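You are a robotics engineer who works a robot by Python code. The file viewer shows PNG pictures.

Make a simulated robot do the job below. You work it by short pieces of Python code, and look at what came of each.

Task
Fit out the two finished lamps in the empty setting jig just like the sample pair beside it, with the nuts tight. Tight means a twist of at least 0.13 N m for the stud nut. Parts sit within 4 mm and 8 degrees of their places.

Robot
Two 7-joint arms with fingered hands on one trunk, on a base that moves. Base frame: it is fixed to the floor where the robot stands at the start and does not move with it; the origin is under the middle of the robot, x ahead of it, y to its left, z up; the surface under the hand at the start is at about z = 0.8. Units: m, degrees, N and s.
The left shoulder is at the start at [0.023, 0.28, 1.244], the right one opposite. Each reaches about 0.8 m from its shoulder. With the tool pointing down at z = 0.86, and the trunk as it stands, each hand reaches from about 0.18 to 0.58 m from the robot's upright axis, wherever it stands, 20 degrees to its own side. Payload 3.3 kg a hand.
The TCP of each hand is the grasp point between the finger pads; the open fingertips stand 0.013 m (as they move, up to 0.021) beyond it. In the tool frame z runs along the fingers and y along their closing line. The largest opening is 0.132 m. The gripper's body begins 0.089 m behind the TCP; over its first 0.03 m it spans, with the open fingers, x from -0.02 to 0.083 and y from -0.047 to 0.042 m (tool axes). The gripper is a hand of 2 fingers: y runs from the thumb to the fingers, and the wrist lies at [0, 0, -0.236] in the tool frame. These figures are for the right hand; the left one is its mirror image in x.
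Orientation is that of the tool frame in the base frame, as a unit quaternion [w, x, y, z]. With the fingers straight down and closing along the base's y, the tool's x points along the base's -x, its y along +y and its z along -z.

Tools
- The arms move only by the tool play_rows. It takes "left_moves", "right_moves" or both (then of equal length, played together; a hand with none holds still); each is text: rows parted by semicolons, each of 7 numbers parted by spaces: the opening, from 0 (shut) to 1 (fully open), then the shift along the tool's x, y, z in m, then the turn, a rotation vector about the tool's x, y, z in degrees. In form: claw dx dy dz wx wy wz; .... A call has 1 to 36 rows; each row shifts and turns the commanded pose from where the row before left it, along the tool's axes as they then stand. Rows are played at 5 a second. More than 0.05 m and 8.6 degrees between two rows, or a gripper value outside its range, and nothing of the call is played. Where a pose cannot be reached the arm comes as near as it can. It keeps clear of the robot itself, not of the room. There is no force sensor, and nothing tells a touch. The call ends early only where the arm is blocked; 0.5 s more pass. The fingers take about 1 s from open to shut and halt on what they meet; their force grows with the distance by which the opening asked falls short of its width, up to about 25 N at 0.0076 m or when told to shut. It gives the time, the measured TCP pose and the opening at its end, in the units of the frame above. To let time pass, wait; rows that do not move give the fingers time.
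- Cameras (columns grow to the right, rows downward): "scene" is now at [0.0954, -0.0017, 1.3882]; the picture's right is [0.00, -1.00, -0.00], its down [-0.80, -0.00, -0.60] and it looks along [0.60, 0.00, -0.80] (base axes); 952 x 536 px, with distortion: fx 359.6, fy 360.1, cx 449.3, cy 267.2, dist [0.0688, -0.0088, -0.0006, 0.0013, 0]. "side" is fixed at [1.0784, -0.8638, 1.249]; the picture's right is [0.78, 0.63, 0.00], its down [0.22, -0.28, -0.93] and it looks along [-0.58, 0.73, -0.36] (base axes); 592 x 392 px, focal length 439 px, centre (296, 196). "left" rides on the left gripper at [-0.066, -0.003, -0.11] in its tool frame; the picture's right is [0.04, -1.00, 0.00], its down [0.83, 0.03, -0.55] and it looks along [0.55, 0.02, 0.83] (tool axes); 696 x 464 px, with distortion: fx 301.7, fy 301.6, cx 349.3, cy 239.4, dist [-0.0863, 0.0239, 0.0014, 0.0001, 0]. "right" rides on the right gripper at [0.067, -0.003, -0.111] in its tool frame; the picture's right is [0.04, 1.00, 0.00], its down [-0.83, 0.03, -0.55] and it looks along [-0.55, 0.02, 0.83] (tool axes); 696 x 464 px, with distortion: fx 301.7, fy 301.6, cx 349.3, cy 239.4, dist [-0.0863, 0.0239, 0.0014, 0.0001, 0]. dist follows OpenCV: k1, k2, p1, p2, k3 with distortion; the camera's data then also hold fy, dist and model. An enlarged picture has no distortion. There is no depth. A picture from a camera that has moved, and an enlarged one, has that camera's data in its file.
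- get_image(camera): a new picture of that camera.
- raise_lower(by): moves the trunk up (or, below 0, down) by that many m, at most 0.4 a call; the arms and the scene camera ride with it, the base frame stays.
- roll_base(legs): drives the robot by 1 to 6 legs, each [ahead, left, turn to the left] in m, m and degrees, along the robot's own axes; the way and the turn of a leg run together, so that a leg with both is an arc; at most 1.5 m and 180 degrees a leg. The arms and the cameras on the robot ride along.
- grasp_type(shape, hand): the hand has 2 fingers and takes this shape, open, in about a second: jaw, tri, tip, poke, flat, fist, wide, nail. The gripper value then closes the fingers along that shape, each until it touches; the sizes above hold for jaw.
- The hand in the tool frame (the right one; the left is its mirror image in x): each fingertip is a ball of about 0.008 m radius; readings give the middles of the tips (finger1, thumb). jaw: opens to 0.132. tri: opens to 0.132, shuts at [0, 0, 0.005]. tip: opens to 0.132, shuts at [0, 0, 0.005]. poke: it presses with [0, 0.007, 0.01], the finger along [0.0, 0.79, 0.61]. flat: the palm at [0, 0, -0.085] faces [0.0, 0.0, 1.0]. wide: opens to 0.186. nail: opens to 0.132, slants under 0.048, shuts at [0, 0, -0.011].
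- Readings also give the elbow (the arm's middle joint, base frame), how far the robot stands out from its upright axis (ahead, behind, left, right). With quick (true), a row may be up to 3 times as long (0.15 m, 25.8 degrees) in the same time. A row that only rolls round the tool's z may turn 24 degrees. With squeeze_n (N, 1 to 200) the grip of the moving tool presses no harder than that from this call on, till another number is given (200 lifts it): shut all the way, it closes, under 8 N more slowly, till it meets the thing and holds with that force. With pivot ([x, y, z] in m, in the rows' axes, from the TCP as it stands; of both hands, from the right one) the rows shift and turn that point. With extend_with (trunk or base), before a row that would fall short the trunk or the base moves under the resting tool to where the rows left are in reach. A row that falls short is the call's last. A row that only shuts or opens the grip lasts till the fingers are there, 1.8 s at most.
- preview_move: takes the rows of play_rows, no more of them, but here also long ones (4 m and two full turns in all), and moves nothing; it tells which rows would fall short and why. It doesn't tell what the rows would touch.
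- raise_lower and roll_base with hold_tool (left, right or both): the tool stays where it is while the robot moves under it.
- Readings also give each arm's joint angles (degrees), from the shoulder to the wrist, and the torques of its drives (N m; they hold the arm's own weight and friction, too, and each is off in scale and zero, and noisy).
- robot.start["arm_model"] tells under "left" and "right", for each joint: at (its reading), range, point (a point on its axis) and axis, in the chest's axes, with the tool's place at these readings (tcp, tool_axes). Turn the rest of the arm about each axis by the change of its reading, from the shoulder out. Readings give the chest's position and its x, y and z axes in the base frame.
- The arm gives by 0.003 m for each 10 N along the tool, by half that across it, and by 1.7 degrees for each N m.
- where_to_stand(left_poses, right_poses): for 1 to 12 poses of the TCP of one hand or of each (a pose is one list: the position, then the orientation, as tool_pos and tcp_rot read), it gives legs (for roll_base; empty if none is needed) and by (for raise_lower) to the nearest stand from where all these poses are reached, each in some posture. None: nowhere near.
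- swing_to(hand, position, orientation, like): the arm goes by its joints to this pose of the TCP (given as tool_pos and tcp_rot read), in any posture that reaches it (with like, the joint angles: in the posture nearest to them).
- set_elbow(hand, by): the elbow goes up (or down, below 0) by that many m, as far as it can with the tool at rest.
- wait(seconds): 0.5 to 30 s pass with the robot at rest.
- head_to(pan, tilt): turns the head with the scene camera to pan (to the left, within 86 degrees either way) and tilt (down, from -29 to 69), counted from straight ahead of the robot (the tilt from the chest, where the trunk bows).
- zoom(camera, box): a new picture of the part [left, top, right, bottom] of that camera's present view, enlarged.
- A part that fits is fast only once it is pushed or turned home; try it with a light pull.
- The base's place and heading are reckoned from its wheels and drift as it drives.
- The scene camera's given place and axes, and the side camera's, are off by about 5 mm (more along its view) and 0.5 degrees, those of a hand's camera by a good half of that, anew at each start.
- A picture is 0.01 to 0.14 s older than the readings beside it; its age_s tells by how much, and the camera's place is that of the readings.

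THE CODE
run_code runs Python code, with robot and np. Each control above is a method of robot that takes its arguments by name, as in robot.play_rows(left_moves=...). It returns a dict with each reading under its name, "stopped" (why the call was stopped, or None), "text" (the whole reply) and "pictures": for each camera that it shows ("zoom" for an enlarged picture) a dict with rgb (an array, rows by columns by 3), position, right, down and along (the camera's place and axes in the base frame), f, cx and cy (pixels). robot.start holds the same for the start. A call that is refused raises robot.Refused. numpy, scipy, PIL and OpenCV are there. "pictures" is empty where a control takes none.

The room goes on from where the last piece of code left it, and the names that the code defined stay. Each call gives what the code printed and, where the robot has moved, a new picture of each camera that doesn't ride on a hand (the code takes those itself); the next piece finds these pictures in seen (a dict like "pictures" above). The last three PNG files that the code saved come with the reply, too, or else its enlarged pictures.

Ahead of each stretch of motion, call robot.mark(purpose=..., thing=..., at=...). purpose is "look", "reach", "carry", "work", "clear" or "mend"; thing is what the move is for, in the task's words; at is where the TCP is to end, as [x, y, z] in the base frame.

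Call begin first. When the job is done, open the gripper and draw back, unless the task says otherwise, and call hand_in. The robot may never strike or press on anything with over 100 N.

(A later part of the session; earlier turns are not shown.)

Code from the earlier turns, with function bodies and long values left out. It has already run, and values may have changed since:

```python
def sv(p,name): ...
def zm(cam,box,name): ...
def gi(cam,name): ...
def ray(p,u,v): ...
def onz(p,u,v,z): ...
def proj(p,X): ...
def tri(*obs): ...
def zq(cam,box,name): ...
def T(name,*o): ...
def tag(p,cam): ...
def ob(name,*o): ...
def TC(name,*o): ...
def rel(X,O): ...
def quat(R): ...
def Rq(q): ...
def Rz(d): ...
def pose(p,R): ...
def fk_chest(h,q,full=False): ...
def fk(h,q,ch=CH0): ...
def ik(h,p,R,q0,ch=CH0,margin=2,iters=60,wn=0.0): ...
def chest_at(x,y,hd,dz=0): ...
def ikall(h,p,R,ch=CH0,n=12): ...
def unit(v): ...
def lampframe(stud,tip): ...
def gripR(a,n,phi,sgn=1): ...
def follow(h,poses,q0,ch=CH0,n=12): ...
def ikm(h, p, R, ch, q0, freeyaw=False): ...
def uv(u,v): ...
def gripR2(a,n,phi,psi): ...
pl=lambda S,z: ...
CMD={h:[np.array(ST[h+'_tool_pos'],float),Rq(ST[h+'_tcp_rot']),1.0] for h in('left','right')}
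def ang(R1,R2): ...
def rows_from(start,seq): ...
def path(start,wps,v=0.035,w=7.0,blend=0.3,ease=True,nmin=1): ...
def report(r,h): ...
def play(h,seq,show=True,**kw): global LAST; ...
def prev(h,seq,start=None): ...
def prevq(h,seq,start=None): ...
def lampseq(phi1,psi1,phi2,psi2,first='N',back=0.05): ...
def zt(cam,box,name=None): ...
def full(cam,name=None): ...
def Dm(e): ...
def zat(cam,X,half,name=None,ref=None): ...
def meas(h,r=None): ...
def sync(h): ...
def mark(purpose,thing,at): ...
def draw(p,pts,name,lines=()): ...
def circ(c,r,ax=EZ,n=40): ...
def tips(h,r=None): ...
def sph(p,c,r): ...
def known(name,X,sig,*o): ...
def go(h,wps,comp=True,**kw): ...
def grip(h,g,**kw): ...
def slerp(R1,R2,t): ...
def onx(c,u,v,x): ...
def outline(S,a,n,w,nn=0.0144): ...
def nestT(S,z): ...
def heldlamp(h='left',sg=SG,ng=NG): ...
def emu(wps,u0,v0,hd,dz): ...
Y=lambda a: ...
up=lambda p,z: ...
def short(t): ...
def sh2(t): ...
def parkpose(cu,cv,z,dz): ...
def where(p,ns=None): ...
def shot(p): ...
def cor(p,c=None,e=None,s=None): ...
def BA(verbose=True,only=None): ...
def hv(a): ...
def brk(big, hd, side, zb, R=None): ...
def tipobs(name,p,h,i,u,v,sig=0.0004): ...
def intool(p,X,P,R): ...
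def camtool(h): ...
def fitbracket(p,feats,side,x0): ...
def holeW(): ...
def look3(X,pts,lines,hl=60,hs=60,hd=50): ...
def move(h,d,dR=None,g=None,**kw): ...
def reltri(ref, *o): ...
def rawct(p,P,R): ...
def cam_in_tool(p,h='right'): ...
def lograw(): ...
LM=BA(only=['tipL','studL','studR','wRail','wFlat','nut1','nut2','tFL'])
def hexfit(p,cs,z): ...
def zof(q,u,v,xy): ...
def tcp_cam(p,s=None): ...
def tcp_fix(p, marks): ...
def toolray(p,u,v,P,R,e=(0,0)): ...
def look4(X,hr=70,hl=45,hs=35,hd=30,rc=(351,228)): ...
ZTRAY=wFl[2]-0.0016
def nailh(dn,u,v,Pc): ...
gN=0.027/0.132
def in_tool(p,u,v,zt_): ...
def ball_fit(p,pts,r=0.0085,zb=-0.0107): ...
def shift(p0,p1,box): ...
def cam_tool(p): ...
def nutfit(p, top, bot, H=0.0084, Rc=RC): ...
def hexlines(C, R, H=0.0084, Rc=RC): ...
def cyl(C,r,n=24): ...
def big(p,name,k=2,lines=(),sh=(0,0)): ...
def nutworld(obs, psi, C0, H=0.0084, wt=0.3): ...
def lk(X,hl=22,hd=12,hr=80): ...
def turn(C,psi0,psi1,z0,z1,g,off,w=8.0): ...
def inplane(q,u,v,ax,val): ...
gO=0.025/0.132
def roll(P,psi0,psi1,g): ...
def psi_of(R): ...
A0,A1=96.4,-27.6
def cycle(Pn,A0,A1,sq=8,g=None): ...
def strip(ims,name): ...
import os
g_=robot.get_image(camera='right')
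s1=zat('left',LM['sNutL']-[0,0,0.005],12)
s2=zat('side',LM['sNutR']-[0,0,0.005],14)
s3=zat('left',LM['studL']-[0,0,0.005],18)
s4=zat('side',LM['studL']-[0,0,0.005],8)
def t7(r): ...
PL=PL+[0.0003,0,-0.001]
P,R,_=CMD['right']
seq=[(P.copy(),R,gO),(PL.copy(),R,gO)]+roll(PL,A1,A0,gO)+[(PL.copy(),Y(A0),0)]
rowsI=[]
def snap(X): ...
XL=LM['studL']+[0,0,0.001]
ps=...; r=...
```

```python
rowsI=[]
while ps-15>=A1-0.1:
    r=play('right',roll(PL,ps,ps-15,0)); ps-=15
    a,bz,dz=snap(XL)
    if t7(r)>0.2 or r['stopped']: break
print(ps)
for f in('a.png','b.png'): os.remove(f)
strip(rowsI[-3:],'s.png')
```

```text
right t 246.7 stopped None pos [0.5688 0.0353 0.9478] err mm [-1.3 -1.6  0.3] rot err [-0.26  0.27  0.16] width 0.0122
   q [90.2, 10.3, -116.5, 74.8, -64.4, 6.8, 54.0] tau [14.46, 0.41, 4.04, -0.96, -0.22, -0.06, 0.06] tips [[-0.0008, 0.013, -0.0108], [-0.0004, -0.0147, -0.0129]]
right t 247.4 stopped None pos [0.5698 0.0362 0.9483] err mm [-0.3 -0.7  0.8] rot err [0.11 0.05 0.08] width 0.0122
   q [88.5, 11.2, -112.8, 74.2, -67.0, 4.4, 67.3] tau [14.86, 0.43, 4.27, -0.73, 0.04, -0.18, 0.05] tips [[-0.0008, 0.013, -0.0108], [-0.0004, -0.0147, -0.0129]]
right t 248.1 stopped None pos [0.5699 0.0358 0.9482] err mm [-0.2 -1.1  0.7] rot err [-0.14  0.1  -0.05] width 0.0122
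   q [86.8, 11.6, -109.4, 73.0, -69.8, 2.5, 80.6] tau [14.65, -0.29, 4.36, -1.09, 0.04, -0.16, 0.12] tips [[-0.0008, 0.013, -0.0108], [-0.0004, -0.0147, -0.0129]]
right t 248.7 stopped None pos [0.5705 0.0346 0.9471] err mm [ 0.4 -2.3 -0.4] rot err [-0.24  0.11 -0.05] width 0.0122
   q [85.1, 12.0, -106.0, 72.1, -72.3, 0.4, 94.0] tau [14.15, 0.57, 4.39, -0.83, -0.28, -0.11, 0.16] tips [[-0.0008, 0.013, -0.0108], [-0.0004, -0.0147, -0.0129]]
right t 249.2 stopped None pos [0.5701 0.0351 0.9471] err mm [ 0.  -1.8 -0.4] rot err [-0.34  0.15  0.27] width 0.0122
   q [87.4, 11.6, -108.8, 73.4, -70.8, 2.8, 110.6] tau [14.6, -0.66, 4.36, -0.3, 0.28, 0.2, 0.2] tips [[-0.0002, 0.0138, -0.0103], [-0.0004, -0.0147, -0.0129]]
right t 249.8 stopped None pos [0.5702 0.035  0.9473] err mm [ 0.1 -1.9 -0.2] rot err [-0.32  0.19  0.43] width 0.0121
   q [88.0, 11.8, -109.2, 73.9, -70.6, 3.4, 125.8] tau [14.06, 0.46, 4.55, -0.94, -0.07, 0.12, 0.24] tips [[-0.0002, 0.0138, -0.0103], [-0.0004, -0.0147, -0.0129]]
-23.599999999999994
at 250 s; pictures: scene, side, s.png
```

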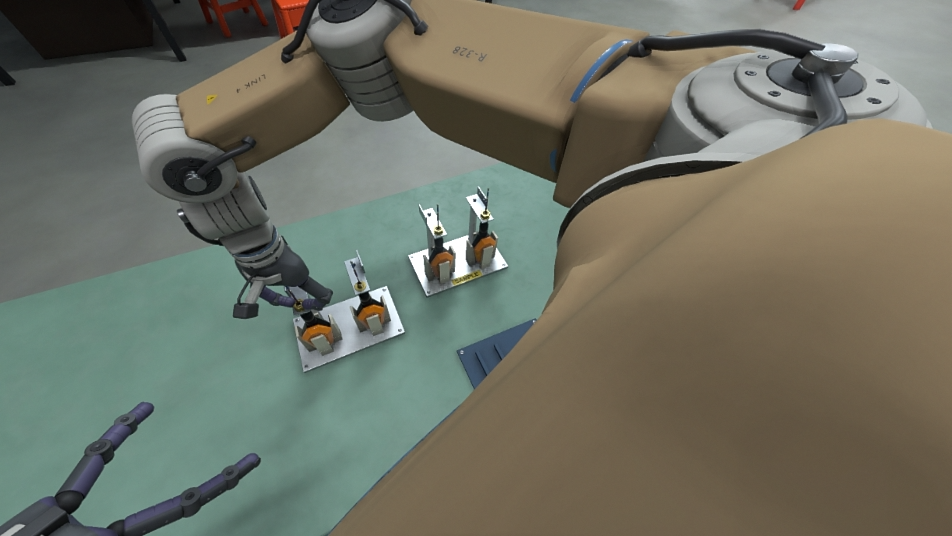

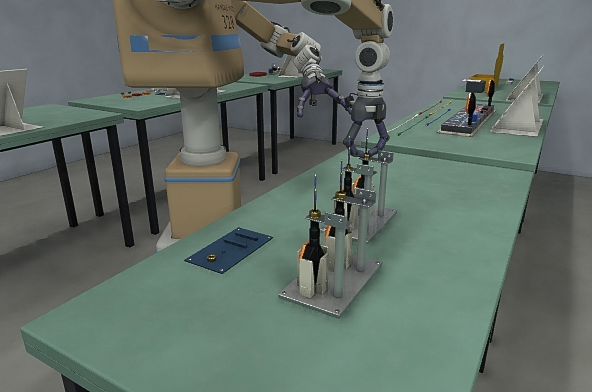

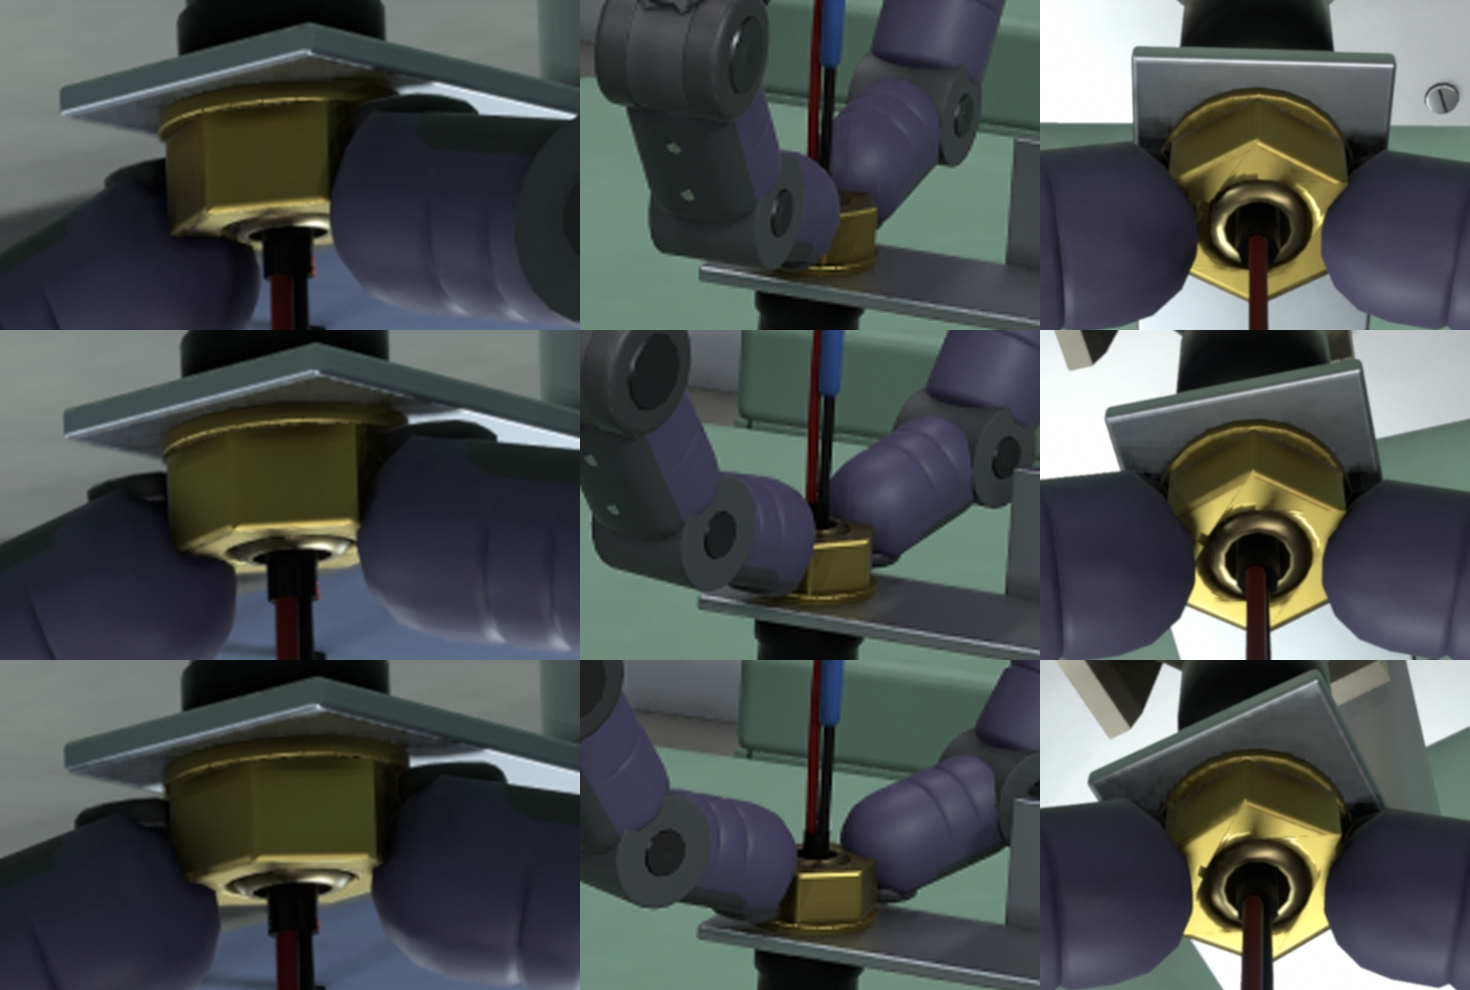

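```python
T=[]
for i in range(6):
    r=robot.wait(seconds=0.5); LAST=r; T.append(t7(r))
print(T,np.mean(T)); report(r,'right')
```

```text
[0.17, 0.21, 0.22, 0.21, 0.21, 0.22] 0.20666666666666667
right t 252.9 stopped None pos [0.5701 0.0349 0.9473] err mm [ 0.  -2.  -0.2] rot err [-0.38  0.44  0.57] width 0.0121
   q [87.9, 11.8, -109.2, 73.9, -70.6, 3.4, 125.6] tau [14.18, -0.06, 4.08, -0.51, -0.24, 0.18, 0.22] tips [[-0.0002, 0.0138, -0.0103], [-0.0004, -0.0147, -0.0129]]
at 253 s; pictures: scene, side
```

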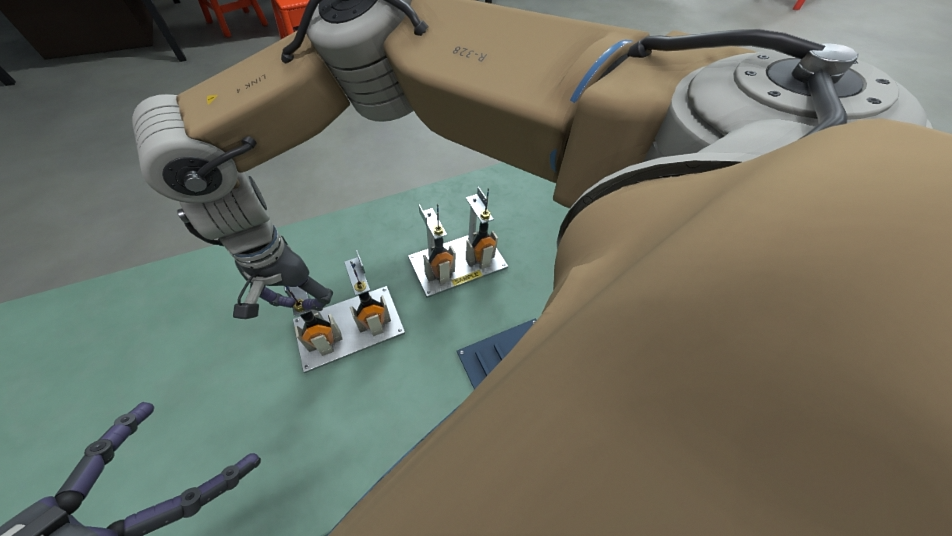

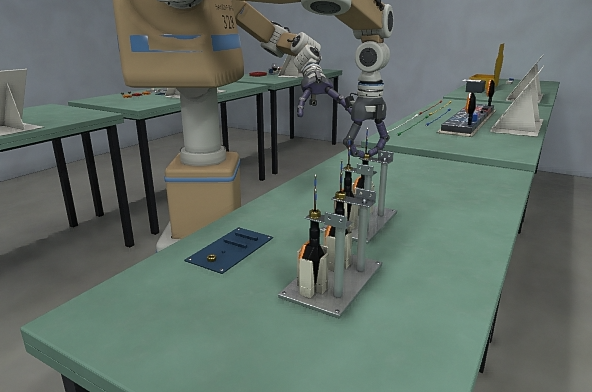

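```python
P,R,_=CMD['right']
seq=[(P.copy(),R,gO)]+roll(PL,ps,39.0,gO)+[(PL.copy(),Y(39.0),0)]
r=play('right',seq,squeeze_n=18); ps=39.0
rowsI=[]; a,bz,dz=snap(XL)
for st in (18,14):
    r=play('right',roll(PL,ps,ps-st,0)); ps-=st
    a,bz,dz=snap(XL)
    if t7(r)>0.33 or r['stopped']: break
T=[t7(r)]
for i in range(3):
    r=robot.wait(seconds=0.5); LAST=r; T.append(t7(r))
print(ps,T,np.mean(T))
for f in('a.png','b.png'): os.remove(f)
strip(rowsI[-3:],'s.png')
```

```text
right t 256.1 stopped None pos [0.5696 0.0339 0.9468] err mm [-0.5 -3.  -0.7] rot err [0.11 0.05 0.16] width 0.0133
   q [94.3, 10.0, -121.1, 78.5, -60.6, 9.6, 70.4] tau [15.5, 0.45, 4.37, -0.86, -0.17, 0.11, 0.08] tips [[-0.0006, 0.013, -0.0111], [-0.0004, -0.0158, -0.0126]]
right t 256.7 stopped None pos [0.5687 0.0344 0.9468] err mm [-1.4 -2.5 -0.7] rot err [0.11 0.03 0.35] width 0.0126
   q [92.3, 11.0, -116.9, 77.3, -64.2, 7.5, 85.7] tau [14.4, 1.67, 3.53, -1.75, -0.86, -0.33, 0.25] tips [[-0.0003, 0.0147, -0.0113], [-0.0004, -0.0158, -0.0126]]
right t 257.4 stopped None pos [0.5685 0.0345 0.9481] err mm [-1.6 -2.4  0.6] rot err [-0.12  0.12  0.16] width 0.0124
   q [90.6, 11.5, -113.6, 76.4, -67.1, 5.7, 98.4] tau [14.94, 1.1, 3.02, -2.66, -0.49, -0.98, 0.14] tips [[0.0002, 0.0139, -0.0103], [-0.0004, -0.0158, -0.0126]]
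7.0 [0.14, 0.16, 0.16, 0.16] 0.15500000000000003
at 259 s; pictures: scene, side, s.png
```

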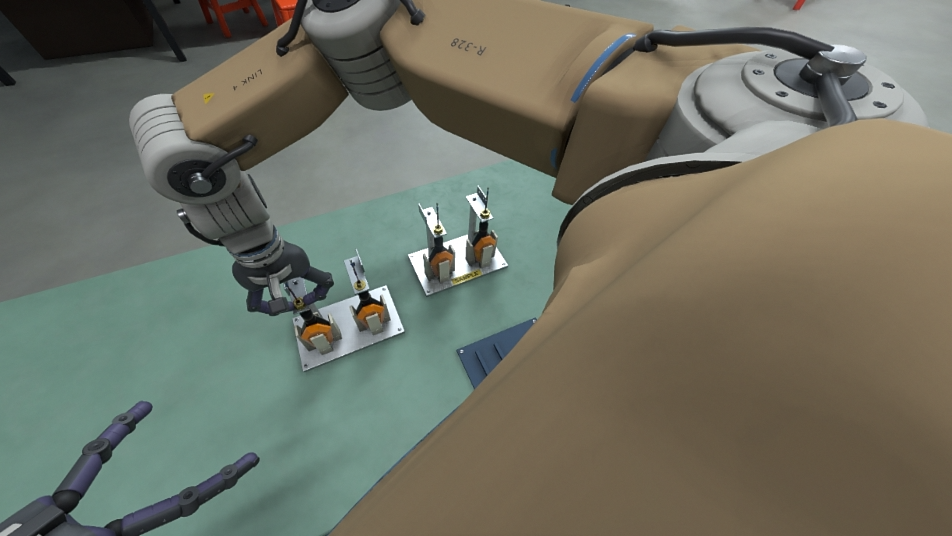

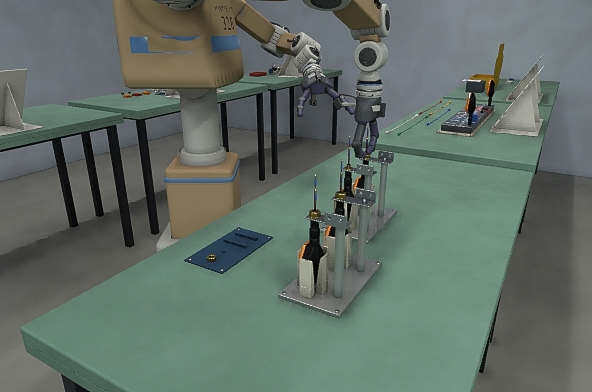

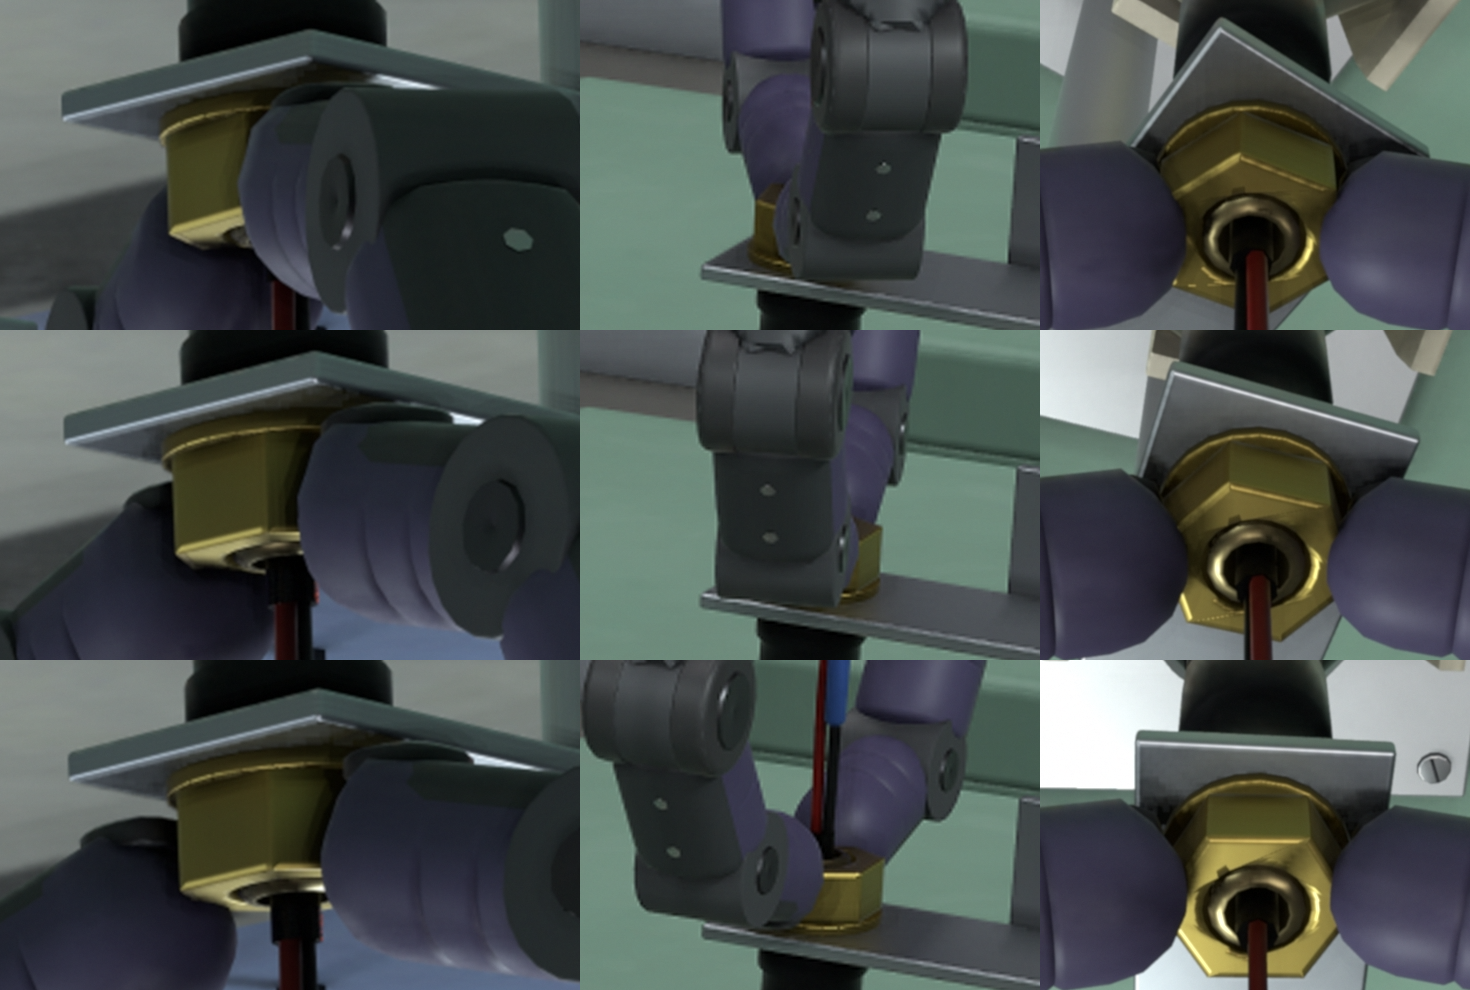

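```python
aC=a
P,R,_=CMD['right']
seq=[(P.copy(),R,gO)]+roll(PL,ps,42.0,gO); ps=42.0
r=play('right',seq)
a,bz,dz=lk(XL); os.remove('b.png'); sv(aC,'c.png'); zl=zt('right',[231,90,471,250],'b')
```

```text
right t 260.7 stopped None pos [0.5693 0.0349 0.9477] err mm [-0.8 -2.   0.2] rot err [-0.15  0.07  0.21] width 0.0254
   q [94.9, 9.4, -122.7, 78.2, -59.5, 10.7, 67.9] tau [15.36, -0.55, 4.3, -1.56, -0.08, 0.09, 0.03] tips [[0.0002, 0.02, -0.0107], [0.0006, -0.0209, -0.0109]]
at 261 s; pictures: scene, side, a.png, c.png, b.png
```

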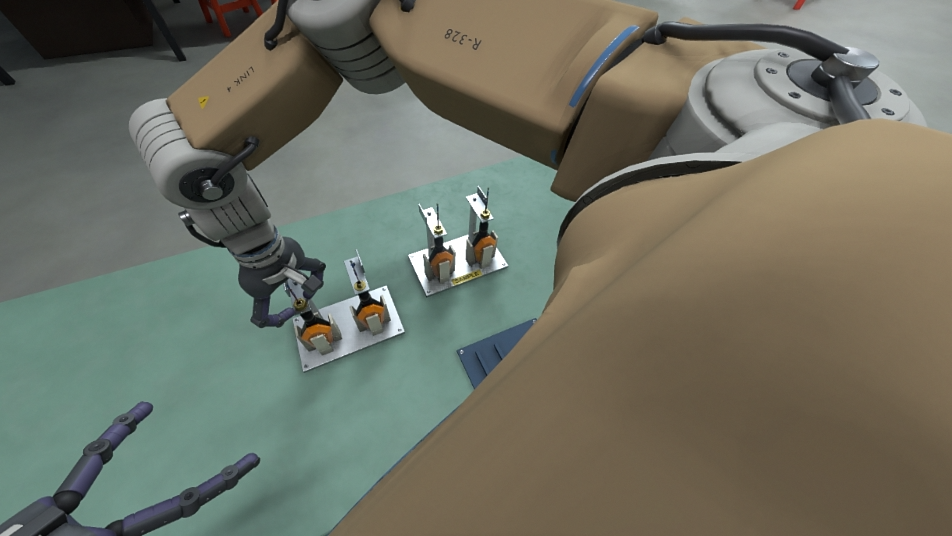

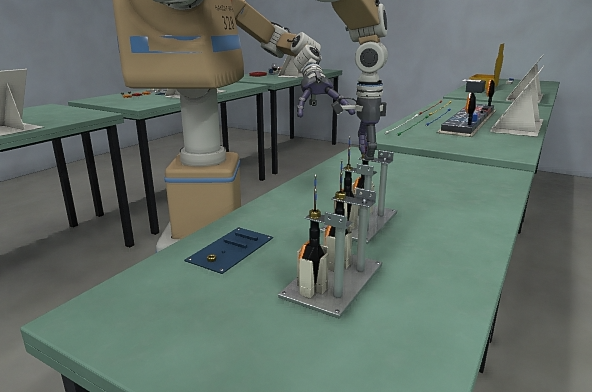

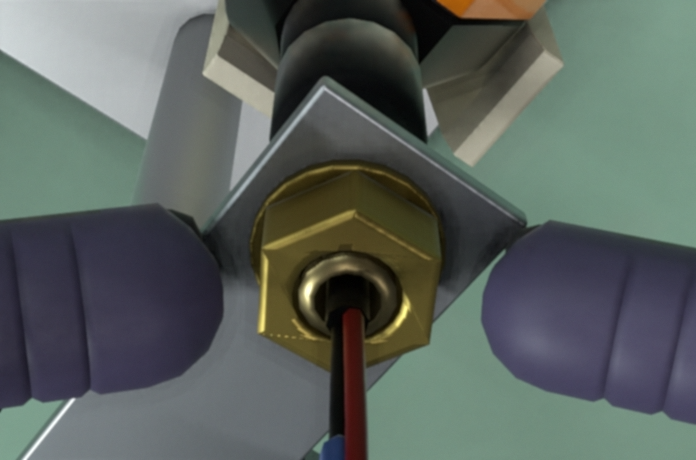

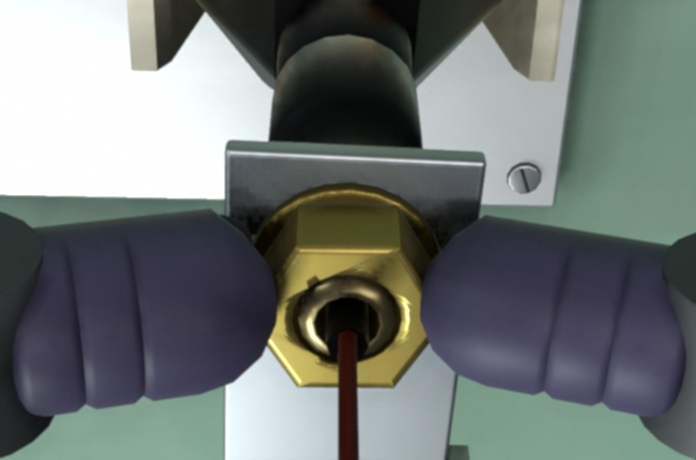

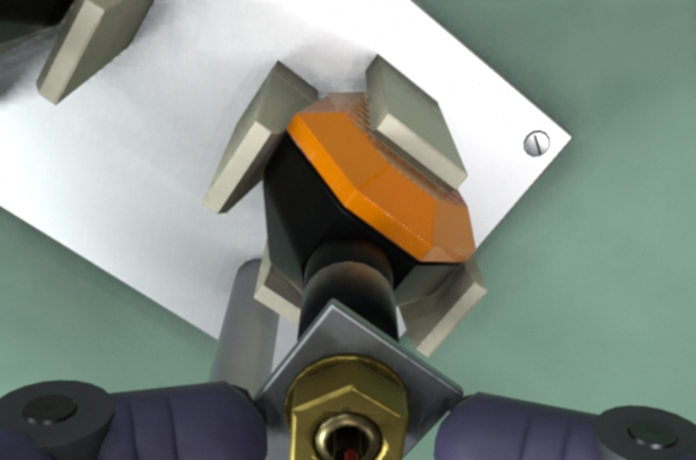

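```python
x=nutfit(a,{0:(354,210),1:(440,262),2:(429,343),4:(259,333),5:(262,247)},{0:(357,170),1:(439,218),5:(265,207)},H=0.008,Rc=0.0097); print('heading',42.2-np.degrees(x[5]))
x=nutfit(aC,{0:(297,251),1:(399,251),3:(393,386),4:(298,385)},{0:(301,208),1:(398,208)},H=0.008,Rc=0.0097); print('heading',7.2-np.degrees(x[5]))
```

```text
nut bottom centre mm [-0.1405 -0.8117 -1.5125] rot [-1.5197 -0.752   1.5808] res [ 0.6 -0.   0.1 -1.   0.5  1.6 -0.7 -0.2 -0.5  1.5 -1.  -1.1 -1.9  0.1  2.8 -0.8]
heading 40.61916204915562
nut bottom centre mm [-4.7847 -0.7557  1.529 ] rot [ -1.0122   1.1184 -31.5496] res [ 0.8 -0.6 -0.4  1.  -0.3  0.8  1.2  0.2 -0.  -1.5 -1.2  0.1]
heading 38.749626772492405
at 261 s; pictures: none, as the robot has not moved
```

```python
z1=zt('right',[315,105,405,195],'a'); print(z1['rgb'].shape)
sc=zat('scene',LM['studL']-[0.01,0,0.085],35,'b')
ss=zat('scene',LM['sNutL']-[0.01,0,0.085],35,'c')
```

```text
(460, 696, 3)
at 261 s; pictures: a.png, b.png, c.png
```

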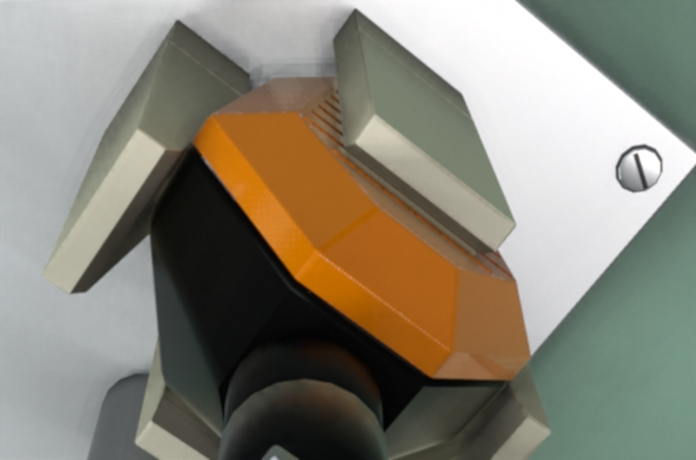

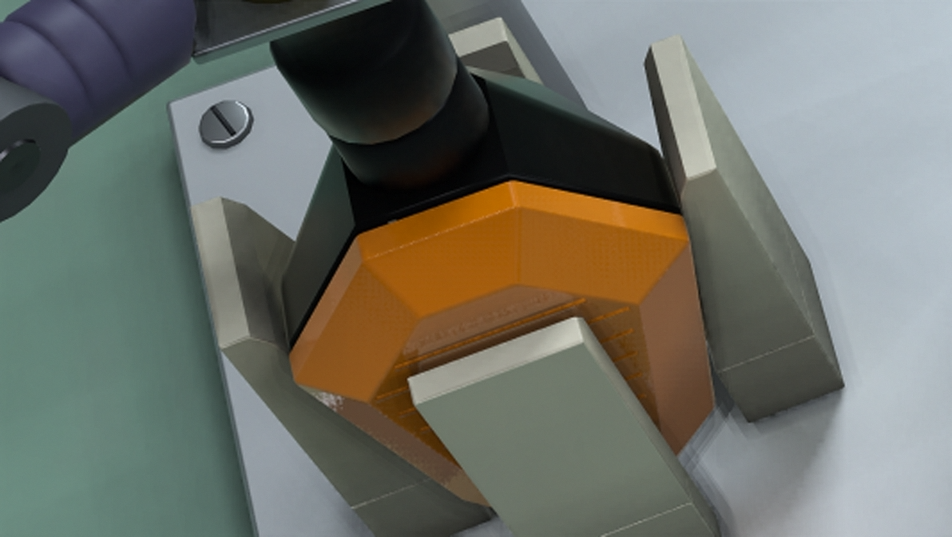

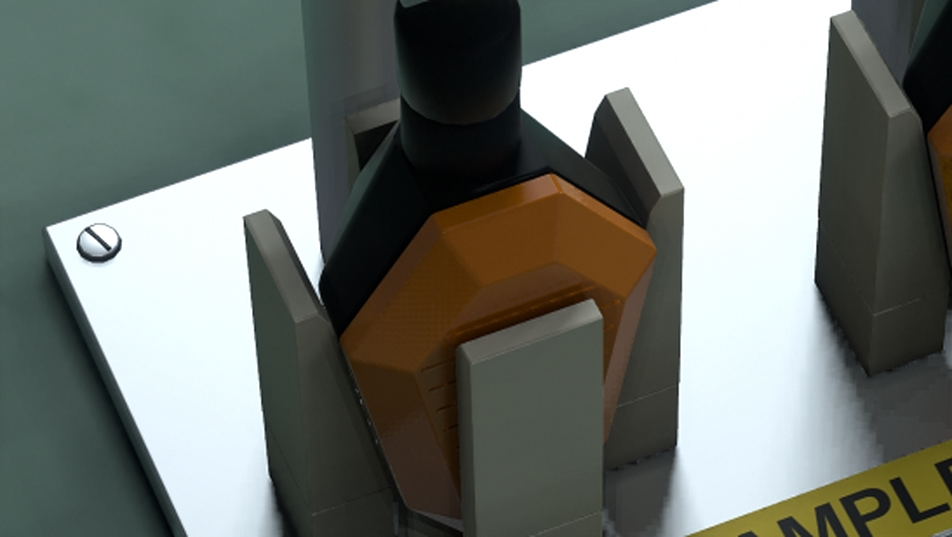

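```python
def head(p,u0,u1,z):
    q=cor(p); d=onz(q,*u1,z)-onz(q,*u0,z); return round(float(np.degrees(np.arctan2(d[1],d[0]))%180),1)
print('scene lens',head(sc,(357,235),(512,181),0.89),head(sc,(365,259),(516,207),0.89),'wall',head(sc,(408,377),(577,318),0.86),head(sc,(416,404),(585,343),0.86))
print('hand lens',head(z1,(298,279),(428,376),0.89),head(z1,(316,250),(452,351),0.89),'wall',head(z1,(374,113),(515,222),0.86),head(z1,(354,143),(496,249),0.86))
print('sample lens',head(ss,(433,215),(553,174),0.89),'wall',head(ss,(458,345),(591,299),0.86))
```

```text
scene lens 97.2 96.9 wall 96.8 97.5
hand lens 97.1 97.6 wall 98.3 98.8
sample lens 98.0 wall 97.8
at 261 s; pictures: none, as the robot has not moved
```

```python
r=grip('right',0,squeeze_n=25)
rowsI=[]; A=[]
for st in (12,9):
    r=play('right',roll(PL,ps,ps-st,0)); ps-=st
    a,bz,dz=snap(XL); A.append(a)
    if t7(r)>0.36 or r['stopped']: break
T=[t7(r)]
for i in range(3):
    r=robot.wait(seconds=0.5); LAST=r; T.append(t7(r))
print(ps,T,np.mean(T))
for f in('a.png','b.png'): os.remove(f)
strip([[x['rgb'] for x in A]],'s.png')
```

```text
right t 262.0 stopped None pos [0.5688 0.0343 0.9481] err mm [-1.3 -2.6  0.6] rot err [-0.22 -0.07  0.06] width 0.0113
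   q [95.0, 9.3, -122.6, 78.2, -59.6, 10.7, 68.0] tau [15.01, 0.43, 4.21, -1.01, -0.1, 0.04, 0.03] tips [[-0.0003, 0.0127, -0.0108], [0.0001, -0.0159, -0.0121]]
right t 262.5 stopped None pos [0.5682 0.0351 0.9489] err mm [-1.9 -1.8  1.4] rot err [-0.39  0.14  0.64] width 0.0105
   q [93.6, 9.8, -119.9, 77.1, -62.1, 9.7, 77.7] tau [14.74, 1.41, 3.5, -2.34, -0.56, -0.53, 0.27] tips [[-0.0003, 0.0127, -0.0108], [0.0001, -0.0159, -0.0121]]
right t 263.0 stopped None pos [0.5681 0.0352 0.9487] err mm [-2.  -1.7  1.2] rot err [-0.14  0.1   0.58] width 0.0106
   q [92.5, 10.4, -117.7, 76.7, -63.9, 8.2, 85.7] tau [13.53, 0.53, 3.47, -1.67, -0.38, -0.17, 0.32] tips [[-0.0003, 0.0127, -0.0108], [0.0001, -0.0159, -0.0121]]
21.0 [0.32, 0.31, 0.31, 0.31] 0.3125
at 264 s; pictures: scene, side, s.png
```

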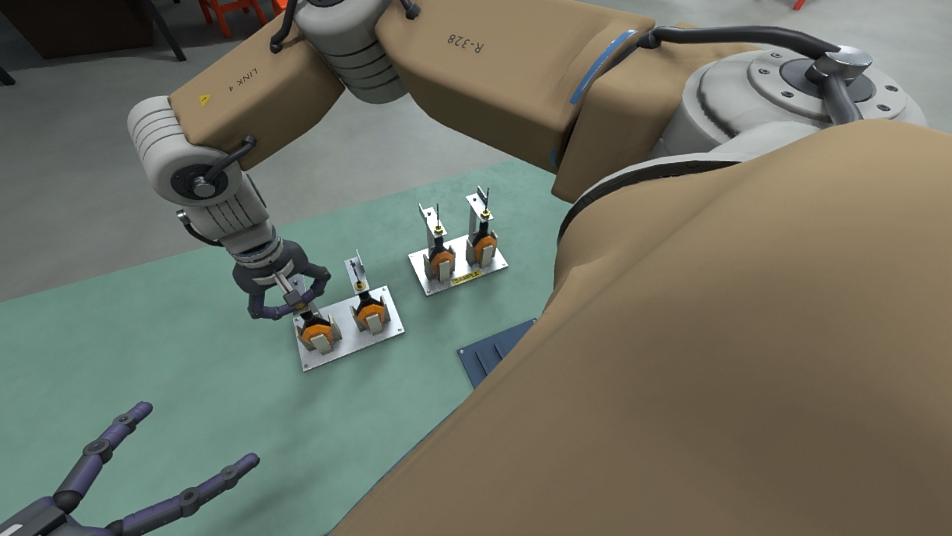

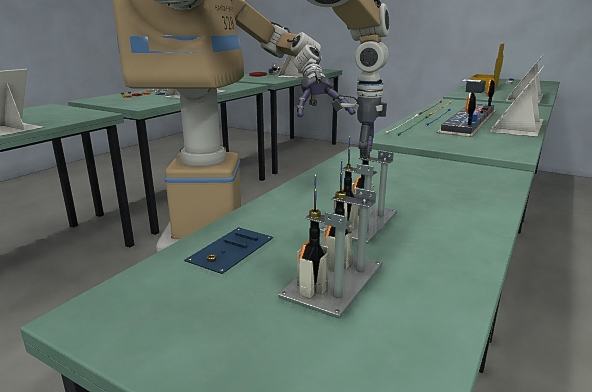

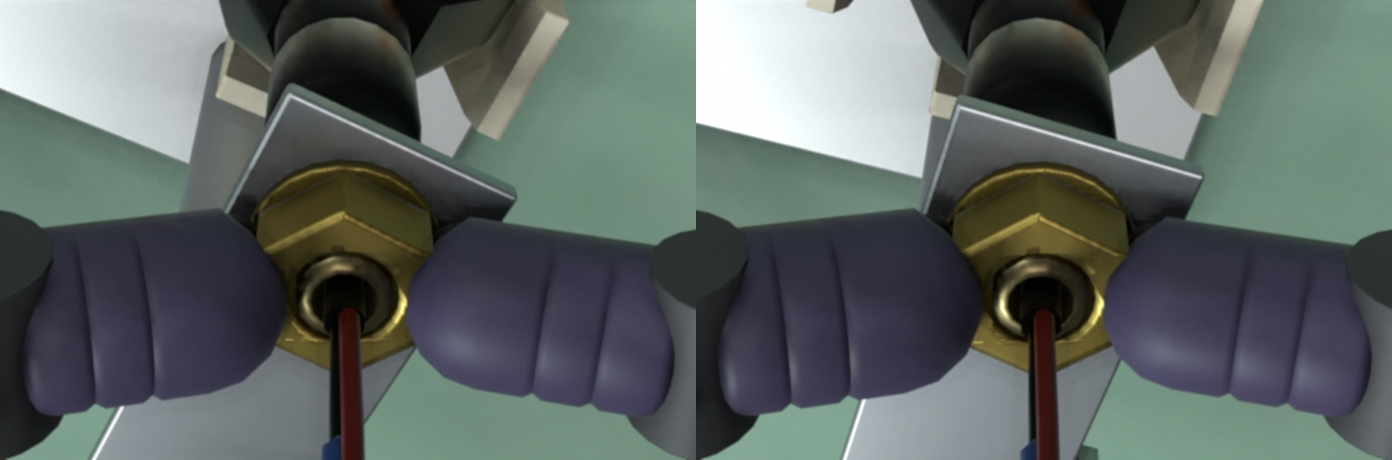

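```python
P,R,_=CMD['right']; P=P.copy()
R2_=Y(127.9)
hov=np.array([LM['nut2'][0]+0.0012,LM['nut2'][1]+0.0005,ZTRAY+0.026])
wps=[(P+[0,0,.022],R,gN),(P+[-.062,-.022,.036],R,gN),(np.array([0.475,-0.16,0.94]),Y(65),gN),(hov+[0,0.02,0.025],Y(124),gN),(hov,R2_,gN)]
seq=[(P.copy(),R,gN)]+path((P,R,gN),wps,v=0.03)
print(len(seq),prevq('right',seq))
RR0=Y(223.4); hovR=LM['tipR']+[0.0015,0.0015,0.007]
test=path((hov,R2_,0),[(np.array([0.47,-0.26,0.91]),Y(160),0),(np.array([0.525,-0.14,1.02]),Y(205),0),(hovR+[-0.015,-0.02,0.008],RR0,0),(hovR,RR0,0),(hovR-[0,0,0.08],RR0,0),(hovR-[0,0,0.08],Y(160),0),(hovR-[0,0,0.08],Y(99.4),0)],v=0.5,w=70,ease=False,blend=0)
pre=[wps[1],wps[2],wps[4]]
pts=pre+[(np.array([0.47,-0.26,0.91]),Y(160),0),(np.array([0.525,-0.14,1.02]),Y(205),0),(hovR,RR0,0),(hovR-[0,0,0.08],RR0,0),(hovR-[0,0,0.08],Y(99.4),0)]
print(prevq('right',pts))
```

```text
22 every row is in reach
every row is in reach
at 264 s; pictures: scene, side
```

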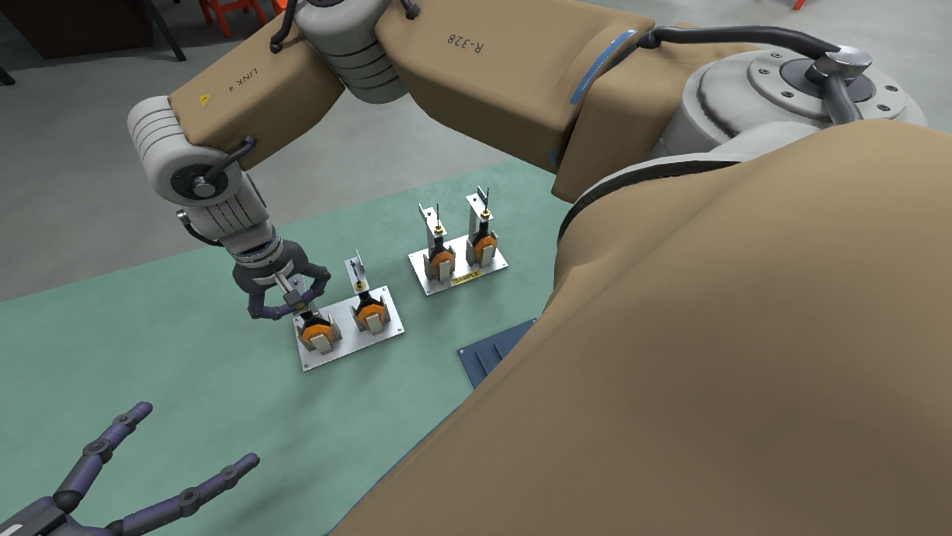

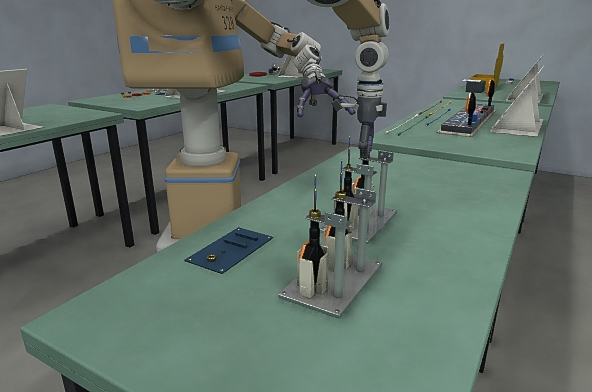

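```python
mark('clear','nut',wps[1][0])
r=play('right',[(P.copy(),R,gN)]+path((P,R,gN),wps[:2],v=0.02))
lz=zat('left',LM['studL']+[0.012,0,-0.005],50); rz=zat('right',LM['studL']+[0.005,0,-0.005],45)
strip([[lz['rgb'],rz['rgb']]],'s.png')
mark('reach','nut',[hov[0],hov[1],ZTRAY])
r=play('right',path(CMD['right'],wps[2:],v=0.03))
p=full('right'); z=zat('right',LM['nut2'],70,ref=p); sv(z,'a.png'); zz=zt('right',[260,200,460,333],'b')
```

```text
right t 267.2 stopped None pos [0.5076 0.0129 0.9828] err mm [-0.5 -2.  -0.7] rot err [-0.11 -0.01  0.01] width 0.0271
   q [95.8, 13.4, -110.5, 98.0, -70.3, 2.7, 102.5] tau [13.15, -0.12, 4.85, -0.25, 0.07, -0.02, 0.09] tips [[-0.0005, 0.022, -0.0113], [-0.0007, -0.0219, -0.0109]]
right t 271.4 stopped None pos [ 0.457  -0.3693  0.8313] err mm [ 1.  -2.8  2.4] rot err [-0.2  -0.15  0.11] width 0.027
   q [47.4, 78.9, -122.8, 124.4, -19.6, -40.8, -69.2] tau [2.34, 5.68, 0.88, 2.97, 0.09, -0.1, 0.04] tips [[-0.0005, 0.022, -0.0113], [-0.0007, -0.0219, -0.0109]]
at 271 s; pictures: scene, side, s.png, a.png, b.png
```

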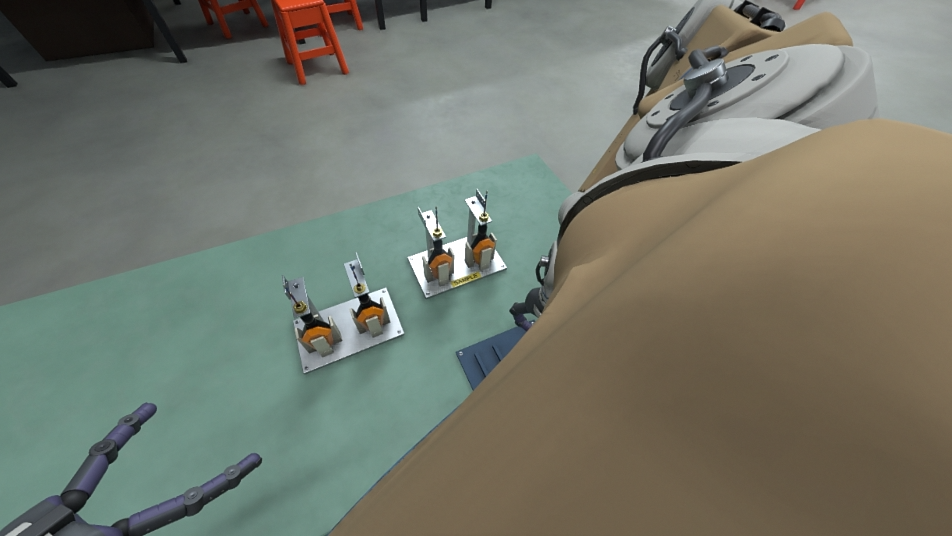

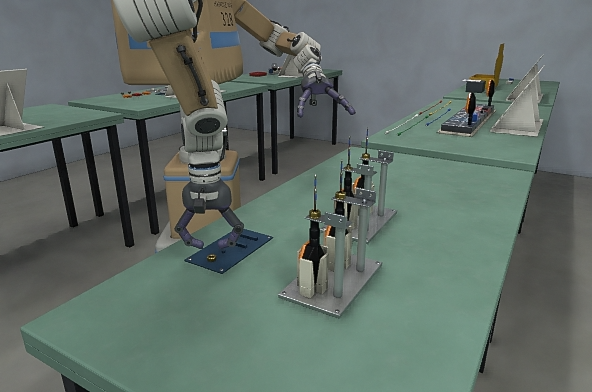

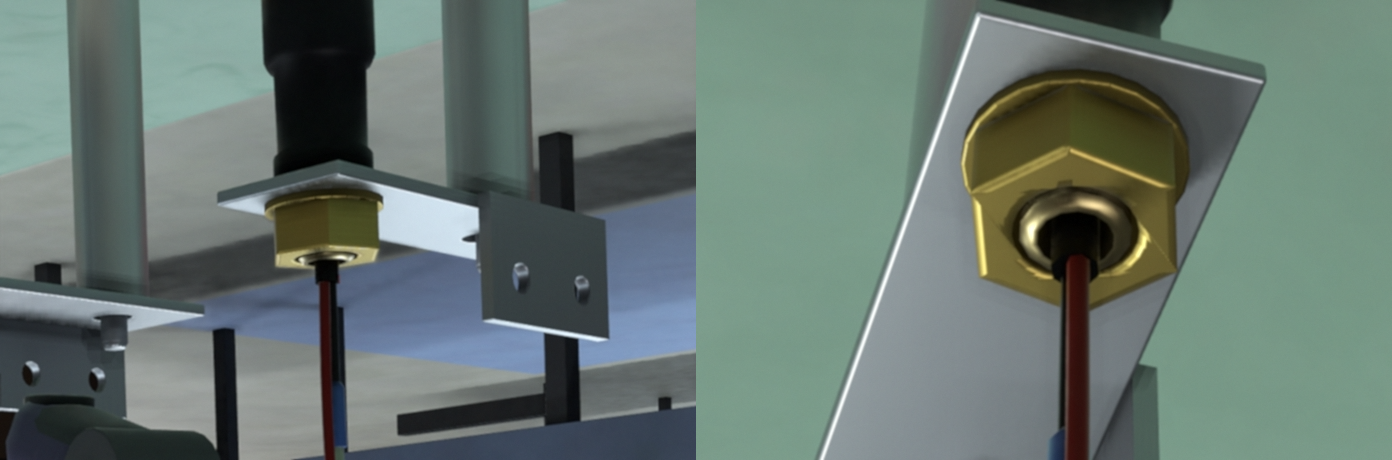

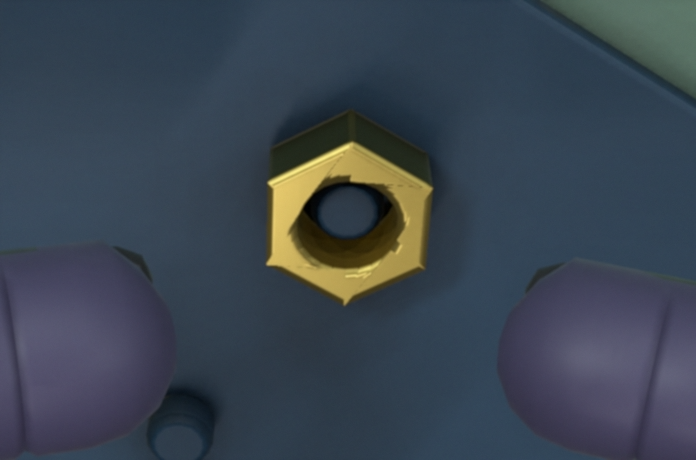

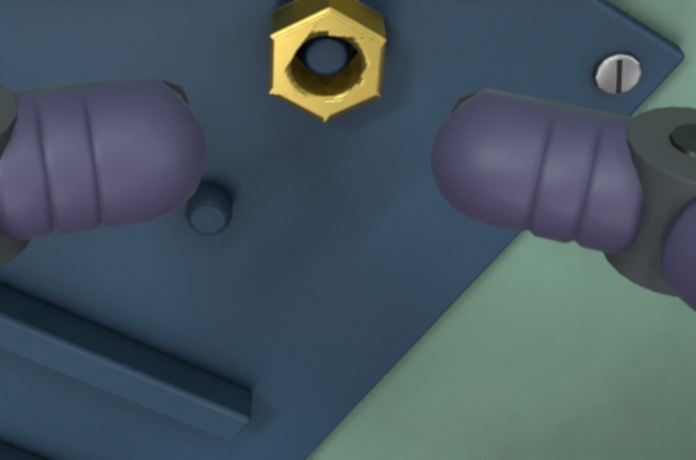

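```python
cs=[(353,143),(433,189),(426,269),(345,305),(266,264),(268,184)]
c2,a6=hexfit(z,cs,0.8113)
Pc,Rc=tcp_cam(z,np.zeros(6)); print('tcp by cam',Pc, 'meas',meas('right')[0],'cmd',CMD['right'][0])
q=cor(z,s=np.zeros(6))
X=np.array([onz(q,u,v,0.8113) for u,v in cs]); print('nut in tool',Rc.T@(X.mean(0)-Pc)*1000, X.mean(0))
x=nutfit(z,dict(enumerate(cs)),{0:(352,111),1:(430,155),5:(271,149)},H=0.0084,Rc=0.0097)
d=zat('side',LM['nut2']+[0,0,0.01],25,'a'); draw(d,[Pc,LM['nut2']]+tips('right'),'a')
```

```text
centre [ 0.4548 -0.3675  0.8113] corner angle 8.0 AF 16.8
tcp by cam [ 0.4589 -0.3712  0.8319] meas [ 0.457  -0.3693  0.8313] cmd [ 0.456  -0.3665  0.8289]
nut in tool [-5.6974  0.9682 20.5987] [ 0.4548 -0.3675  0.8113]
nut bottom centre mm [-6.2629  1.0886 29.4525] rot [-0.6495 -1.5836 -0.2197] res [-0.4  0.1 -1.   0.  -0.6  1.6 -0.3  1.7  1.7  1.   0.9 -0.8  0.2 -1.6 -1.9 -1.2  1.4 -0.8]
at 271 s; pictures: a.png
```

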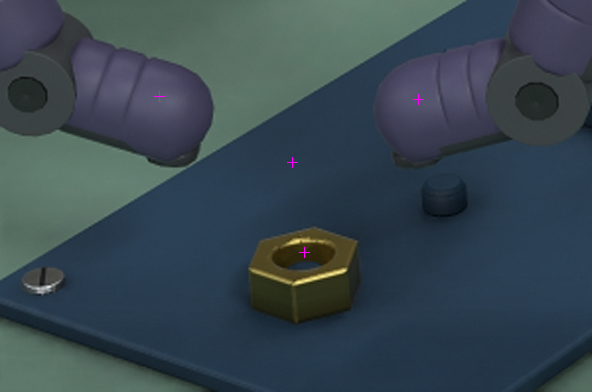

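```python
print(LAST['text'][-1500:])
r=robot.wait(seconds=0.5); LAST=r; report(r,'right'); print(r['chest position'],r['chest axes'])
z2=zat('right',LM['nut2'],70); sv(z2,'a.png'); print(tcp_cam(z2,np.zeros(6))[0], z['cx'],z['cy'],z2['cx'],z2['cy'])
```

```text
time_s: 271.4
left_tool_pos: [0.3857, 0.1268, 1.0238]
left_tcp_rot: [0.159, 0.827, -0.288, 0.456]
left_width: 0.132
left_shape: jaw
left_fingertips: [[0.0006, 0.0743, 0.0053], [0.0002, -0.0754, 0.0052]]
left_joint angles: [47.9, 43.8, -73.5, 114.9, -32.0, -8.9, -33.3]
left_joint torques: [7.1, 0.85, 7.25, 3.14, 0.75, 0.41, -0.02]
left_elbow: [-0.0048, 0.3681, 1.1995]
right_tool_pos: [0.4543, -0.3743, 0.8314]
right_tcp_rot: [0.001, 0.896, -0.444, 0.002]
right_width: 0.027
right_shape: nail
right_fingertips: [[-0.0005, 0.022, -0.0113], [-0.0007, -0.0219, -0.0109]]
right_joint angles: [47.4, 78.9, -122.8, 124.4, -19.6, -40.8, -69.2]
right_joint torques: [2.34, 5.68, 0.88, 2.97, 0.09, -0.1, 0.04]
right_elbow: [0.5382, -0.5111, 1.285]
right joints allow a turn about the tool's z of: [240.0, -100.0]
trunk travel left (down, up): [-0.629, 0.132]
robot x, y, heading: [0.1345, -0.1137, 38.8]
stands out: [0.433, 0.3, 0.528, 0.631]
chest position: [0.1386, -0.1135, 1.348]
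chest axes: [[0.7789, 0.6271, -0.0051], [-0.6271, 0.7789, 0.0009], [0.0045, 0.0025, 1.0]]
head pan, tilt: [-55.0, 55.0]
right t 271.9 stopped None pos [ 0.4561 -0.3716  0.8316] err mm [ 0.1 -5.1  2.7] rot err [-0.2  -0.15  0.11] width 0.027
   q [47.2, 78.9, -122.9, 124.5, -19.2, -40.9, -69.3] tau [2.35, 5.91, 1.06, 2.76, -0.04, 0.01, 0.06] tips [[-0.0005, 0.022, -0.0113], [-0.0007, -0.0219, -0.0109]]
[0.1386, -0.1136, 1.348] [[0.7789, 0.6272, -0.0051], [-0.6272, 0.7789, 0.0009], [0.0045, 0.0025, 1.0]]
[ 0.4569 -0.3712  0.8317] 324.8 325.2 339.4 338.5
at 272 s; pictures: scene, side, a.png
```

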